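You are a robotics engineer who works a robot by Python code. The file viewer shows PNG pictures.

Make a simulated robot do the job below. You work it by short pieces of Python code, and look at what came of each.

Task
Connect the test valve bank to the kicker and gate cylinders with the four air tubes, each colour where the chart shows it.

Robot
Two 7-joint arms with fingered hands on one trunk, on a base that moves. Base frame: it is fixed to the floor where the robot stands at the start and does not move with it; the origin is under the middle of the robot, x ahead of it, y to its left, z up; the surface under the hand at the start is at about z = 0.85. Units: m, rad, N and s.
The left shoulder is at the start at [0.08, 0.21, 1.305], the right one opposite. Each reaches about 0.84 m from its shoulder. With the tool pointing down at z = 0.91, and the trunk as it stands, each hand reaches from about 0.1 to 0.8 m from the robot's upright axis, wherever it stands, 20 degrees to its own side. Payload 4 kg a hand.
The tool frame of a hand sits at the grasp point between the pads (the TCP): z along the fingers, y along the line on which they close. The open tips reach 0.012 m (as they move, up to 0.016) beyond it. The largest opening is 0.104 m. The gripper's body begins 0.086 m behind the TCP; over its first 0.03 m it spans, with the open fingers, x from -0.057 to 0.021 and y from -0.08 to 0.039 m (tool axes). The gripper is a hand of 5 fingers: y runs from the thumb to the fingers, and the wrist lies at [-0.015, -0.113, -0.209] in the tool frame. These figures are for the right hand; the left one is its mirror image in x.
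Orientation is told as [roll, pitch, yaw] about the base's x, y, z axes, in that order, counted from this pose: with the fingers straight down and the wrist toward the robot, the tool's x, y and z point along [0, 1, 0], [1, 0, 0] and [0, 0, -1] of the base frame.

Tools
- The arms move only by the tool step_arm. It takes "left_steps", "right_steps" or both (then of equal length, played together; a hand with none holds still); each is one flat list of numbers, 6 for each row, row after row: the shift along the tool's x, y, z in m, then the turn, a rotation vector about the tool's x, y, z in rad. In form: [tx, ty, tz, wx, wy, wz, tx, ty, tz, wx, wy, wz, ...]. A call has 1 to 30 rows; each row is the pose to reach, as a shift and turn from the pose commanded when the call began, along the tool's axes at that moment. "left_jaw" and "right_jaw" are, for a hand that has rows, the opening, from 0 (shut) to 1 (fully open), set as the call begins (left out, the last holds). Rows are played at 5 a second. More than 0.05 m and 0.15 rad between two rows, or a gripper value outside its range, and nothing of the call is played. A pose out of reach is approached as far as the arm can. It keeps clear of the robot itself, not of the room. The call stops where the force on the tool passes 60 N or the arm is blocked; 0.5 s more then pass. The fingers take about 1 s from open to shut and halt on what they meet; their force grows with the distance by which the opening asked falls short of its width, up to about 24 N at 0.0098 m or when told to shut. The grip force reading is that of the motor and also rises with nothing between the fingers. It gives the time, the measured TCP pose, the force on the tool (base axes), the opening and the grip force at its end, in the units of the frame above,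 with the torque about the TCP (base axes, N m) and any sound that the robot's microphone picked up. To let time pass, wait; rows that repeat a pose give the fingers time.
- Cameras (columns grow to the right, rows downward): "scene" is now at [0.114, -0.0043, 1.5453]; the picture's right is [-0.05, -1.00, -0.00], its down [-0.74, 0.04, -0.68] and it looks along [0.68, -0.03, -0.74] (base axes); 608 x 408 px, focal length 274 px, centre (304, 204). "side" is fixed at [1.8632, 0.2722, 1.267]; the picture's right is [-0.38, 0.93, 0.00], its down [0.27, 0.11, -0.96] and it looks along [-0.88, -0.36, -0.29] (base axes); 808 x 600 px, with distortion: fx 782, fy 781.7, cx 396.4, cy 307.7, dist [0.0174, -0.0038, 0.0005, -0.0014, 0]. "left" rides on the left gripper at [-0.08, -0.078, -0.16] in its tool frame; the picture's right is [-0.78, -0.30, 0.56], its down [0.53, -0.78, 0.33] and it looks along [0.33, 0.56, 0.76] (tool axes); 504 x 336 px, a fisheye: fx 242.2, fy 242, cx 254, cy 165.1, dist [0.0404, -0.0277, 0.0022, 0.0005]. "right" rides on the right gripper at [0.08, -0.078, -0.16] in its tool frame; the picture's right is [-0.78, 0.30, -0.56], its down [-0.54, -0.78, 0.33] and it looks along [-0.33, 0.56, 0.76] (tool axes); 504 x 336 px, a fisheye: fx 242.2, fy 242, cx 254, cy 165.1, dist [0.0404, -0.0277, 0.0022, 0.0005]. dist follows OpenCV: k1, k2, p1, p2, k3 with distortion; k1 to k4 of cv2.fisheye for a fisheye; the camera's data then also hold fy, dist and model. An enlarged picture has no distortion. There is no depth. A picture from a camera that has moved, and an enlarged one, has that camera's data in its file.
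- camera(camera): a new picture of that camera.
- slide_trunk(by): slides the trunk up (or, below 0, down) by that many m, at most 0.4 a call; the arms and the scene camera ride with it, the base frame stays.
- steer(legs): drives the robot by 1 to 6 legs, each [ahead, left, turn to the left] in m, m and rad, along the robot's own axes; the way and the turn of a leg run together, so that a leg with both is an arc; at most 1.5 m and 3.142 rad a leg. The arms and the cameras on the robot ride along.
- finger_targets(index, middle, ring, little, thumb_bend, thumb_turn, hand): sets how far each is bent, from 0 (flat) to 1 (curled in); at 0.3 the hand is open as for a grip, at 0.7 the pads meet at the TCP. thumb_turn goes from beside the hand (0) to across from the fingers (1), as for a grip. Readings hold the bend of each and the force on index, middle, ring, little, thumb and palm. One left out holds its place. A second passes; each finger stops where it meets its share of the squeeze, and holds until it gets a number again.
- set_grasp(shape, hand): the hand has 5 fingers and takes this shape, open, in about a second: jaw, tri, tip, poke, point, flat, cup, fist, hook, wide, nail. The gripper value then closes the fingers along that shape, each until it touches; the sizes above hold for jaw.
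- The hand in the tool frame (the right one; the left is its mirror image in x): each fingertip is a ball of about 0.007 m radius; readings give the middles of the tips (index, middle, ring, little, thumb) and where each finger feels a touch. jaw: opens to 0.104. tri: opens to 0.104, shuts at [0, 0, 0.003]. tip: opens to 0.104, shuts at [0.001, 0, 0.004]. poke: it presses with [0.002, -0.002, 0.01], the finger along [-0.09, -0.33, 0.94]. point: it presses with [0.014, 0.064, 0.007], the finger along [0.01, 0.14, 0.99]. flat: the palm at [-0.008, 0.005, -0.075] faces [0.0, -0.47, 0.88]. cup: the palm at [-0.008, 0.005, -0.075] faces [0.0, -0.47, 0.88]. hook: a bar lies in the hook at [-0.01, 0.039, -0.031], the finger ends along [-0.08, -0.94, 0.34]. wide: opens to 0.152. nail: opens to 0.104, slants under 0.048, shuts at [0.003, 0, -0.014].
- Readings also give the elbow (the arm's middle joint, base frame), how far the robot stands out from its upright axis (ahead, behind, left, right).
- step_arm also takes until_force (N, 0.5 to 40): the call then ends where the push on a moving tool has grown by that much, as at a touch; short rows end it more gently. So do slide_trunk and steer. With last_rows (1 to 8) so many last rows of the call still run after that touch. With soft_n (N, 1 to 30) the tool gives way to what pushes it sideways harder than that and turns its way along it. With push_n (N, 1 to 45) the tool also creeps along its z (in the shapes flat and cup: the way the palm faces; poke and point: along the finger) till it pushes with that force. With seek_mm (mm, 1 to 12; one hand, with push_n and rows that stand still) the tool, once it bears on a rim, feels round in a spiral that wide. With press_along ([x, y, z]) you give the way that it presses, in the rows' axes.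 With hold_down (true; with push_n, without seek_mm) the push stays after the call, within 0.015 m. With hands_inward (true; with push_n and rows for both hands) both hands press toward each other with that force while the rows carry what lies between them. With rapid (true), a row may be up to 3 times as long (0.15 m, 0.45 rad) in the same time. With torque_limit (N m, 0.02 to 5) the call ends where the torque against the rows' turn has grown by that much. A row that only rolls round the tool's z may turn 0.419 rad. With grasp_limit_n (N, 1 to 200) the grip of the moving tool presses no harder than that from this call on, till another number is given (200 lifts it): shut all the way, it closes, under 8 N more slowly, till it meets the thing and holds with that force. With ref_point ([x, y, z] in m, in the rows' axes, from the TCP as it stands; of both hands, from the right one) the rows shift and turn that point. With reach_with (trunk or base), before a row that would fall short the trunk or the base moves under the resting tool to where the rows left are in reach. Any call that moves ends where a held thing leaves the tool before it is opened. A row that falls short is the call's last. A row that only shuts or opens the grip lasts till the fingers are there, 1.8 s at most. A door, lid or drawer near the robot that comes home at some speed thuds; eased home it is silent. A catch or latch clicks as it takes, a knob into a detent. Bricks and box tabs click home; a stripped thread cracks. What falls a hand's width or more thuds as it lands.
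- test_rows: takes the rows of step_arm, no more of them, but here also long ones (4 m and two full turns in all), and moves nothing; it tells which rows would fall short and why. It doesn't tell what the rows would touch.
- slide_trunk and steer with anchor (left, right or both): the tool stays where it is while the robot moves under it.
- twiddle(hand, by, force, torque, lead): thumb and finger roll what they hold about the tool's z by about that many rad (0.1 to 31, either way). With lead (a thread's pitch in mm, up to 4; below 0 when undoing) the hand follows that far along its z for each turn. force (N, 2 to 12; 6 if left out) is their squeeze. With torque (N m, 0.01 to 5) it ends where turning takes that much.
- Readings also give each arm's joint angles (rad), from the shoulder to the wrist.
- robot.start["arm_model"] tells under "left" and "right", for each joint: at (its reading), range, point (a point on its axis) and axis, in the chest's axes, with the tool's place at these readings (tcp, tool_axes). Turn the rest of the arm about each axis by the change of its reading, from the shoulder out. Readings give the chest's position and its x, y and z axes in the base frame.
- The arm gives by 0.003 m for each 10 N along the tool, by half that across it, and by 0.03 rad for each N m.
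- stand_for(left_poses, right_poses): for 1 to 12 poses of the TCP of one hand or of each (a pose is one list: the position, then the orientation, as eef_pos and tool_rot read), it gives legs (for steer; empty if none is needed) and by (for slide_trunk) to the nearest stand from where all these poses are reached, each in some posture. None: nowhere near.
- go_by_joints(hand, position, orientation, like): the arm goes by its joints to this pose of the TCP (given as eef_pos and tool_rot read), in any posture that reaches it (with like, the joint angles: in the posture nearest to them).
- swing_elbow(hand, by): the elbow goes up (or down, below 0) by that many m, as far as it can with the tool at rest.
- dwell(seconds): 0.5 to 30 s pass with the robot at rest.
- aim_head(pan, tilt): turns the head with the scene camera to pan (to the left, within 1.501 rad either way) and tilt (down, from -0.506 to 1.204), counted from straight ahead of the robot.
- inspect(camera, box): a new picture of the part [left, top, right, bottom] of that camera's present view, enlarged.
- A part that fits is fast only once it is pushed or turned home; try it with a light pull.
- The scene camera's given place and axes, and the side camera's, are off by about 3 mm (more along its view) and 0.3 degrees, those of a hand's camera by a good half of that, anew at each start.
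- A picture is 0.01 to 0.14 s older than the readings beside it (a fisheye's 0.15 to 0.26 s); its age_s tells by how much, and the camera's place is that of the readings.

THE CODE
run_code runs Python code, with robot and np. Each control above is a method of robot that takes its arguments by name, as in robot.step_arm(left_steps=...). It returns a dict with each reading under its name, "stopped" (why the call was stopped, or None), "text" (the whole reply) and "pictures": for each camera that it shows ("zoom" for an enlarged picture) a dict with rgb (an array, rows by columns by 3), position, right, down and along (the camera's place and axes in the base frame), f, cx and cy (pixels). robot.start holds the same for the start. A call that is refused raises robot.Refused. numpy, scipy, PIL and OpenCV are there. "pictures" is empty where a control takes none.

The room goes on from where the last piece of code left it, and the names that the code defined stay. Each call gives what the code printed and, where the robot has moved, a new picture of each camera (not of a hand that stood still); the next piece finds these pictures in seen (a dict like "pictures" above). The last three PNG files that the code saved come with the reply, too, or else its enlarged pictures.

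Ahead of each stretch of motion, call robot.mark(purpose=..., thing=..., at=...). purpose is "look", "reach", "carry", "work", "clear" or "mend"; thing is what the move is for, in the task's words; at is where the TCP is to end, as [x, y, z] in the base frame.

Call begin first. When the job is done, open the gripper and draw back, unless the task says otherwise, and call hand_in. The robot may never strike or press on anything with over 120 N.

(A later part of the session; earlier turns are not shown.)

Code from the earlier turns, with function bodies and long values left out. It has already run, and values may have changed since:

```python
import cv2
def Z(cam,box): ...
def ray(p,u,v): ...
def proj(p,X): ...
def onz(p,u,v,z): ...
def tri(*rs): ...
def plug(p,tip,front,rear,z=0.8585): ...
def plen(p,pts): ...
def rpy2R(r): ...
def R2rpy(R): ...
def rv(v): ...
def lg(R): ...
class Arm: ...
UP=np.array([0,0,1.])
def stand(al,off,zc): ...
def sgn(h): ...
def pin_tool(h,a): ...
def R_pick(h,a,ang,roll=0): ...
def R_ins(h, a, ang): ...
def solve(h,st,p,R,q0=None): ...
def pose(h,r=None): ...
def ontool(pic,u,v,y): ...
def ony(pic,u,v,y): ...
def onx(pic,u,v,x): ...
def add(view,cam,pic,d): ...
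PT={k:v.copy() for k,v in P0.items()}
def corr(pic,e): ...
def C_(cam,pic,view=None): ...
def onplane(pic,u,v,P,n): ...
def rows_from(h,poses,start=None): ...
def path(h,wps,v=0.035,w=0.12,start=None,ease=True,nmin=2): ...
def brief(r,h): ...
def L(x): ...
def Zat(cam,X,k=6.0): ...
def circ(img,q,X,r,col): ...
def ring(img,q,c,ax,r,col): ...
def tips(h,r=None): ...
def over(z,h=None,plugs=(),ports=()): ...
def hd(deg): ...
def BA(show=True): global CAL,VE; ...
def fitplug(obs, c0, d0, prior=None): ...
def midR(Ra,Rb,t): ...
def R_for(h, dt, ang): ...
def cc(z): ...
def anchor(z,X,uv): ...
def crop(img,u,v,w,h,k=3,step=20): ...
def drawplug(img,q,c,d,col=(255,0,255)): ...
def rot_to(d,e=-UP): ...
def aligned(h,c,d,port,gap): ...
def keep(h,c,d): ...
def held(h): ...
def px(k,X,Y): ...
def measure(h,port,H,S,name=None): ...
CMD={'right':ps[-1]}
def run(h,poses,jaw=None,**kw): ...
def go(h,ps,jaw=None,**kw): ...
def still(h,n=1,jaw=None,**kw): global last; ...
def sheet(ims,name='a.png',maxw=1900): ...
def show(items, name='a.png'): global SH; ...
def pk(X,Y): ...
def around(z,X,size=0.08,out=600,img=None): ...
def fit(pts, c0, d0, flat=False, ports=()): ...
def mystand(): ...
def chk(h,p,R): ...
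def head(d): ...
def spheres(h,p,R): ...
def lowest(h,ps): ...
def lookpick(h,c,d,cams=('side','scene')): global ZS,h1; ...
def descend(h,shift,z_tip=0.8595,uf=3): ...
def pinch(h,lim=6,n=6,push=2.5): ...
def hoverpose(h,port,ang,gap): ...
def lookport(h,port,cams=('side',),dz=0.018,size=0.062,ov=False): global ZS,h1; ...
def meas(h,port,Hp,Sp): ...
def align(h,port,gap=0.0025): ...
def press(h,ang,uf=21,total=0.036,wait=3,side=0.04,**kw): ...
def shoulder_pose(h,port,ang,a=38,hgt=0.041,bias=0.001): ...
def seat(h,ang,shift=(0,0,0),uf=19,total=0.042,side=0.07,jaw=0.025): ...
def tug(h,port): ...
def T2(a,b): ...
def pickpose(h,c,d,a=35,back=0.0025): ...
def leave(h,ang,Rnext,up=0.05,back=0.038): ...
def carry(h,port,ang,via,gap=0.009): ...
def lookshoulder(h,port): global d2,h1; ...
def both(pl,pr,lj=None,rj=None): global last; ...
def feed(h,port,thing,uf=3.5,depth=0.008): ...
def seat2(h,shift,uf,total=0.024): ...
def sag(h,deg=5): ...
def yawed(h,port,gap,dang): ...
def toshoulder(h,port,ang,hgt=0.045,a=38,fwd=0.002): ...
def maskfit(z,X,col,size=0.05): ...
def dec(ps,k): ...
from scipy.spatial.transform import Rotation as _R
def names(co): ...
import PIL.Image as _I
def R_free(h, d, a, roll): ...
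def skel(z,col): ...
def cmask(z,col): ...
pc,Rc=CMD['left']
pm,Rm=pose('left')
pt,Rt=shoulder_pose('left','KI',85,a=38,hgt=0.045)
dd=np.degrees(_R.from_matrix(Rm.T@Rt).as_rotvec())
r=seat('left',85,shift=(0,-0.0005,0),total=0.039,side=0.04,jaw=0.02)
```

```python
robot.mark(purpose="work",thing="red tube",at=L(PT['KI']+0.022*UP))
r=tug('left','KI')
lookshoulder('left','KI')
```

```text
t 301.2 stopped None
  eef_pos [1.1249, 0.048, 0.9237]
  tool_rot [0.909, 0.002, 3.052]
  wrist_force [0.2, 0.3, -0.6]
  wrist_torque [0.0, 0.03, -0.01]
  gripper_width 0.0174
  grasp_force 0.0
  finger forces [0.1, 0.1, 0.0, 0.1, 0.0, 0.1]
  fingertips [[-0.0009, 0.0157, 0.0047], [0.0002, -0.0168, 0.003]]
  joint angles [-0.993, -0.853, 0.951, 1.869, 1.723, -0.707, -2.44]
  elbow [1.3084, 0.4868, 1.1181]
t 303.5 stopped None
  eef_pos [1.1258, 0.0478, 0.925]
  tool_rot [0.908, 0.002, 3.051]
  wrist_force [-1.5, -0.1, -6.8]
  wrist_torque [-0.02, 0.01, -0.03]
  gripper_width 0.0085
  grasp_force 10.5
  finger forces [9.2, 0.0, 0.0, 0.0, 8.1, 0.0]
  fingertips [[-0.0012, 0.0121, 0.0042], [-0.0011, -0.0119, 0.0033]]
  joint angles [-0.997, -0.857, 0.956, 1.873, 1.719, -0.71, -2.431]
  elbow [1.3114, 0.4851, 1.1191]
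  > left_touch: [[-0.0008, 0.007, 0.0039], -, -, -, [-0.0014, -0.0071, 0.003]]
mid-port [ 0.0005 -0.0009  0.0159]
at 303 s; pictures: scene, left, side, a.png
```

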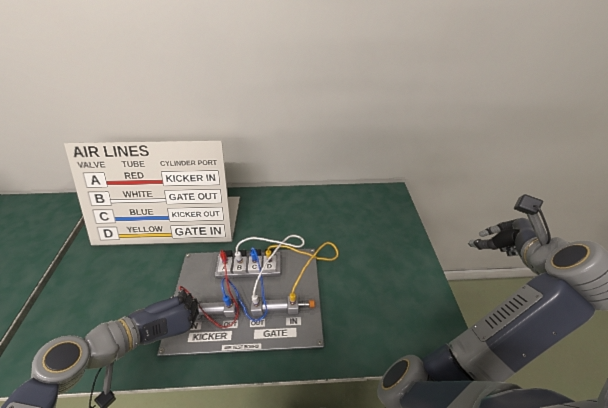

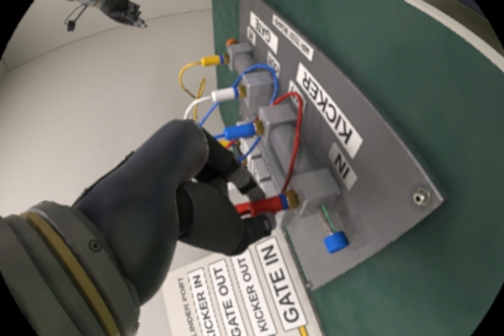

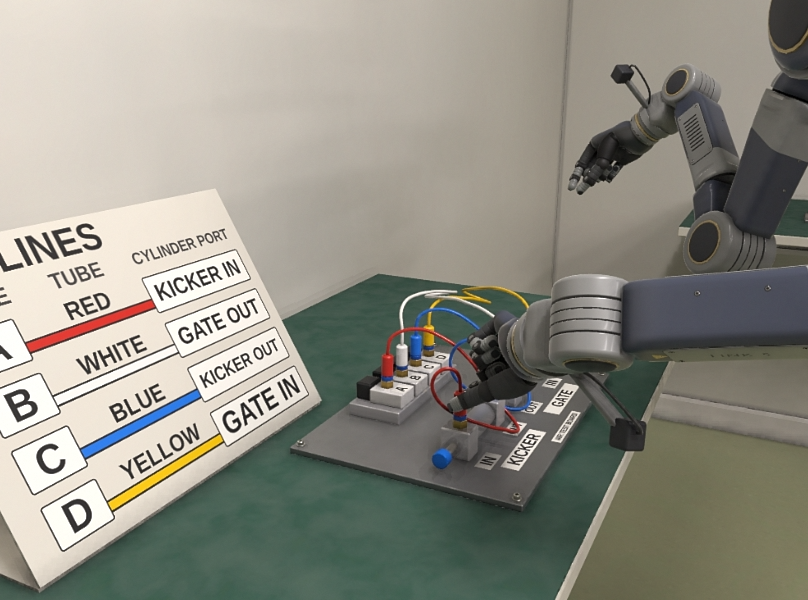

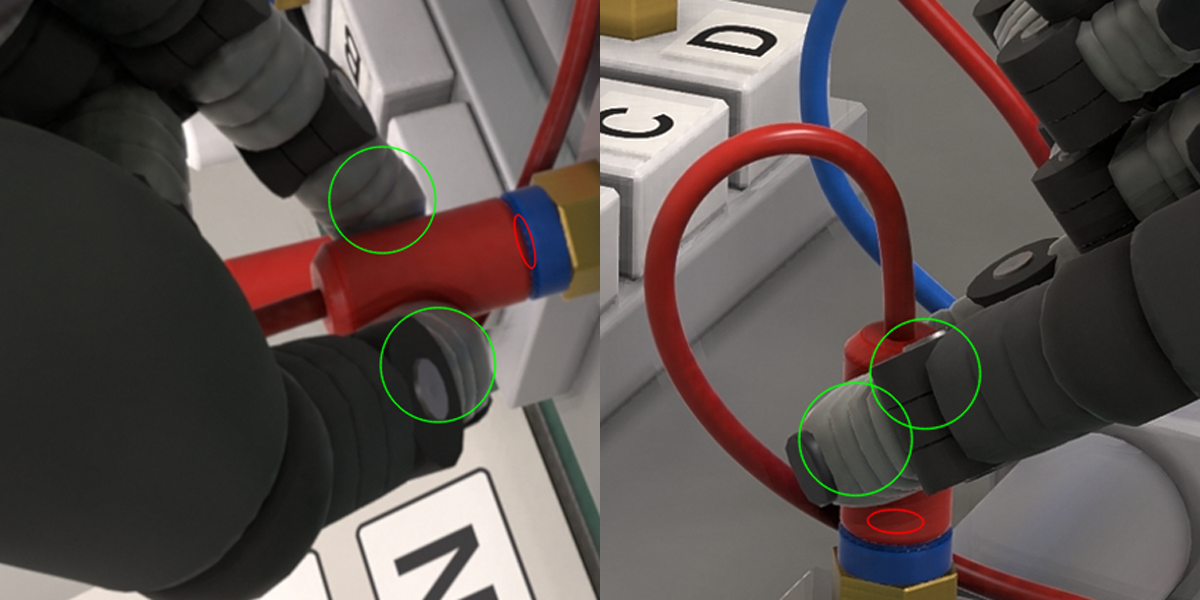

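```python
pc,Rc=CMD['left']
pl1=leave('left',85,Rc)
pl2=path('left',[(np.array([1.19,0.14,1.04]),Rc),(np.array([1.28,0.19,1.09]),Rc)],start=pl1[-1],v=0.04)
t=robot.test_rows(left_steps=rows_from('left',pl1+pl2,CMD['left']))['text']; print(t); assert t.startswith('every row')
robot.mark(purpose="clear",thing="red tube",at=L(pl2[-1][0]))
r=run('left',pl1,jaw=0.22)
r=both(pl2,[CMD['right']],lj=1.0,rj=1.0)
Xa=np.array([0.995,-0.063,0.915]); Xb=np.array([1.0,0.056,0.915])
za=Zat('side',Xa,k=6); zb=Zat('side',Xb,k=4.5); zc=Zat('scene',np.array([0.97,-0.02,0.92]),k=2.6)
_I.fromarray(za['rgb']).save('a.png'); _I.fromarray(zb['rgb']).save('b.png'); _I.fromarray(cv2.resize(zc['rgb'],None,fx=2,fy=2,interpolation=cv2.INTER_CUBIC)).save('c.png')
```

```text
every row is in reach
left fingertips at the last pose, as now bent (base frame): [[1.267, 0.187, 1.085], [1.286, 0.229, 1.131], [1.287, 0.224, 1.148], [1.288, 0.222, 1.161], [1.291, 0.186, 1.085]]
t 305.1 stopped None
  eef_pos [1.1288, 0.0877, 0.979]
  tool_rot [0.909, 0.003, 3.053]
  wrist_force [-0.5, 0.2, -0.1]
  wrist_torque [-0.02, 0.0, -0.01]
  gripper_width 0.0219
  grasp_force 0.2
  finger forces [0.0, 0.1, 0.0, 0.0, 0.0, 0.0]
  fingertips [[-0.0003, 0.0185, 0.0047], [0.0, -0.0186, 0.0032]]
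  joint angles [-0.78, -0.918, 0.97, 2.089, 1.676, -0.857, -2.346]
  elbow [1.2902, 0.5291, 1.1294]
t 307.6 stopped None
  eef_pos [1.2785, 0.1884, 1.0868]
  tool_rot [0.911, 0.002, 3.053]
  wrist_force [0.0, -0.3, -0.3]
  wrist_torque [-0.02, -0.02, -0.01]
  gripper_width 0.1042
  grasp_force 0.0
  finger forces [0.1, 0.0, 0.1, 0.0, 0.0, 0.0]
  fingertips [[-0.0005, 0.0583, 0.0019], [0.0001, -0.059, 0.0023]]
  joint angles [-0.564, -0.934, 1.693, 1.943, 2.065, -1.691, -2.417]
  elbow [1.2422, 0.5656, 1.1264]
t 307.6 stopped None
  eef_pos [0.4701, 0.0494, 1.061]
  tool_rot [0.61, 0.0, -2.616]
  wrist_force [0.5, -0.1, 0.0]
  wrist_torque [0.01, 0.01, -0.03]
  gripper_width 0.0981
  grasp_force 0.0
  finger forces [0.0, 0.0, 0.0, 0.1, 0.0, 0.0]
  fingertips [[-0.0004, 0.0578, 0.0016], [-0.0002, -0.0582, 0.0018]]
  joint angles [-0.079, 0.358, 0.951, 2.073, 0.182, -1.562, 0.286]
  elbow [0.7096, 0.3042, 1.0217]
at 308 s; pictures: scene, right, left, side, a.png, b.png, c.png
```

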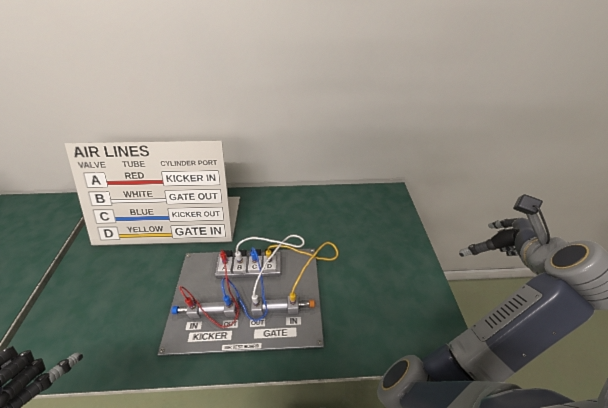

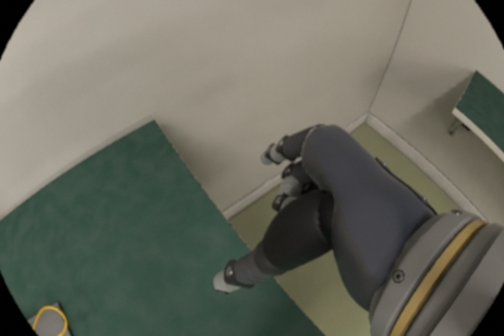

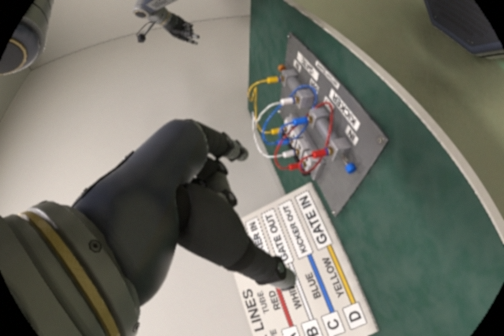

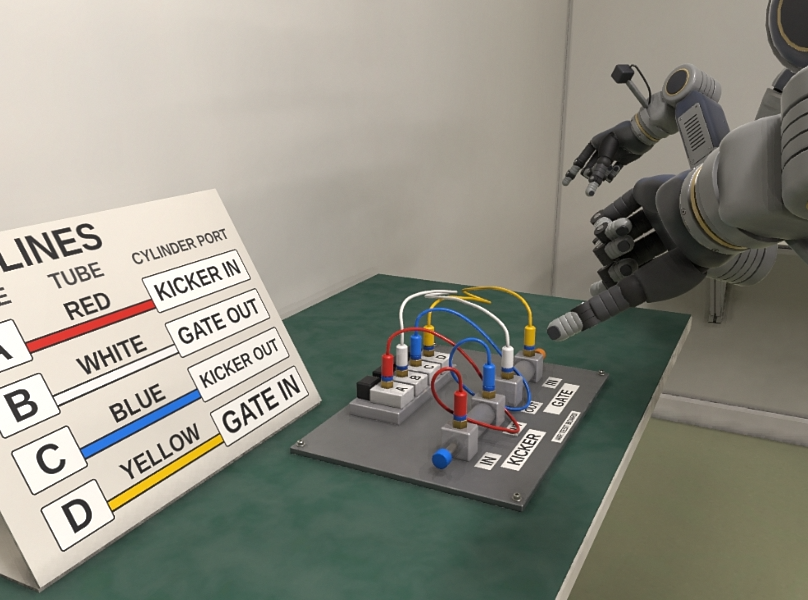

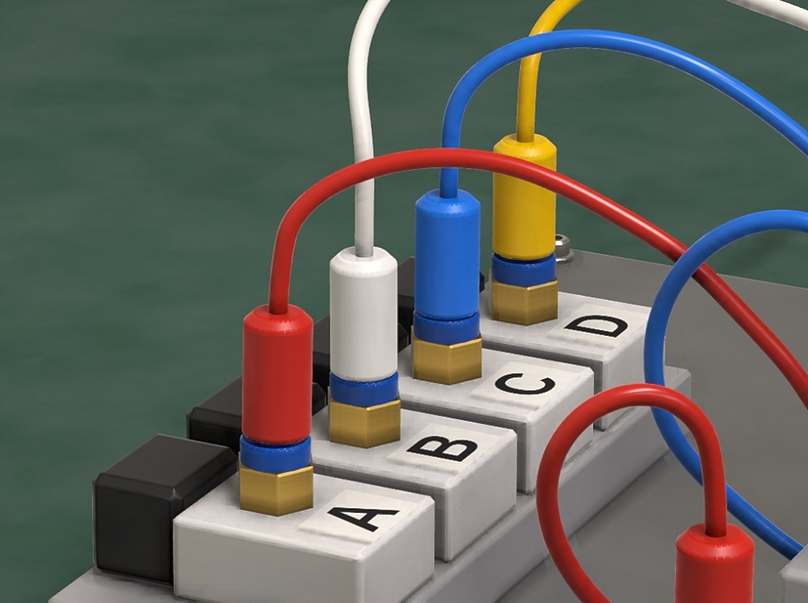

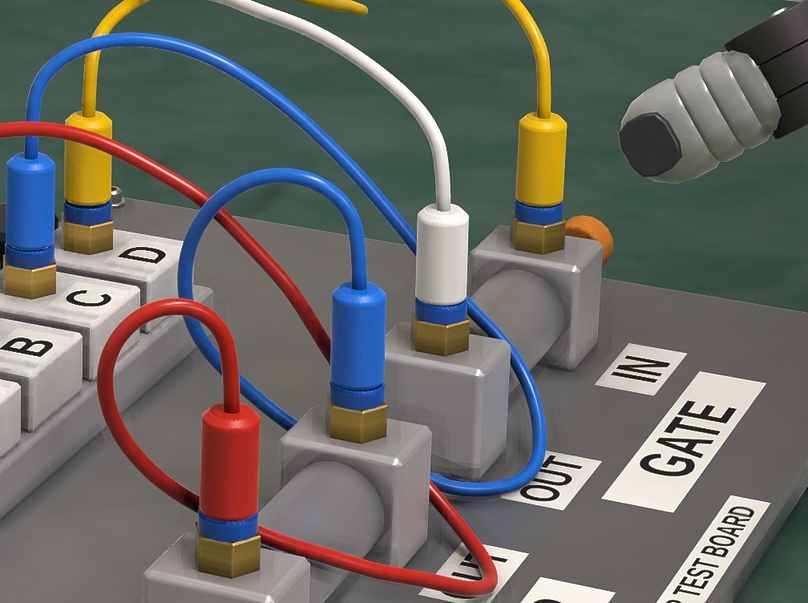

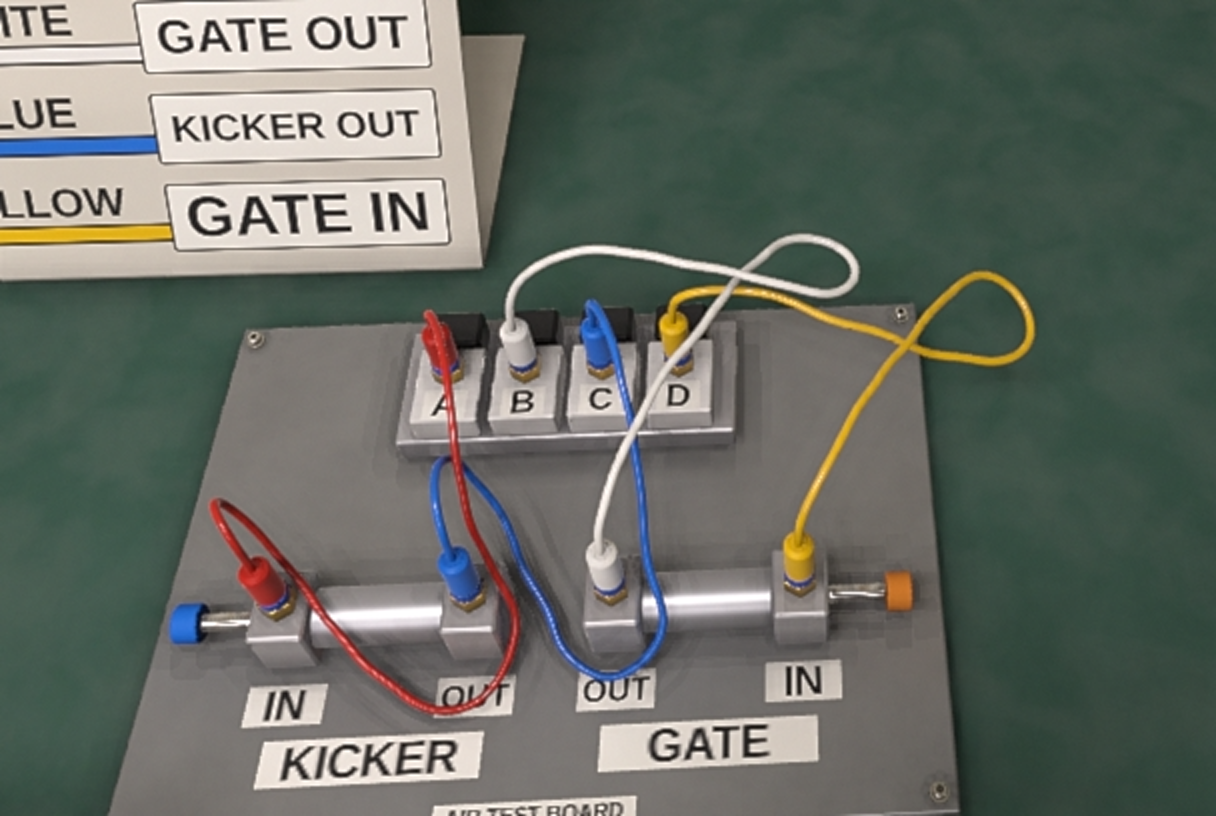

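Request:
hand_in()

```text
Handed in.
```

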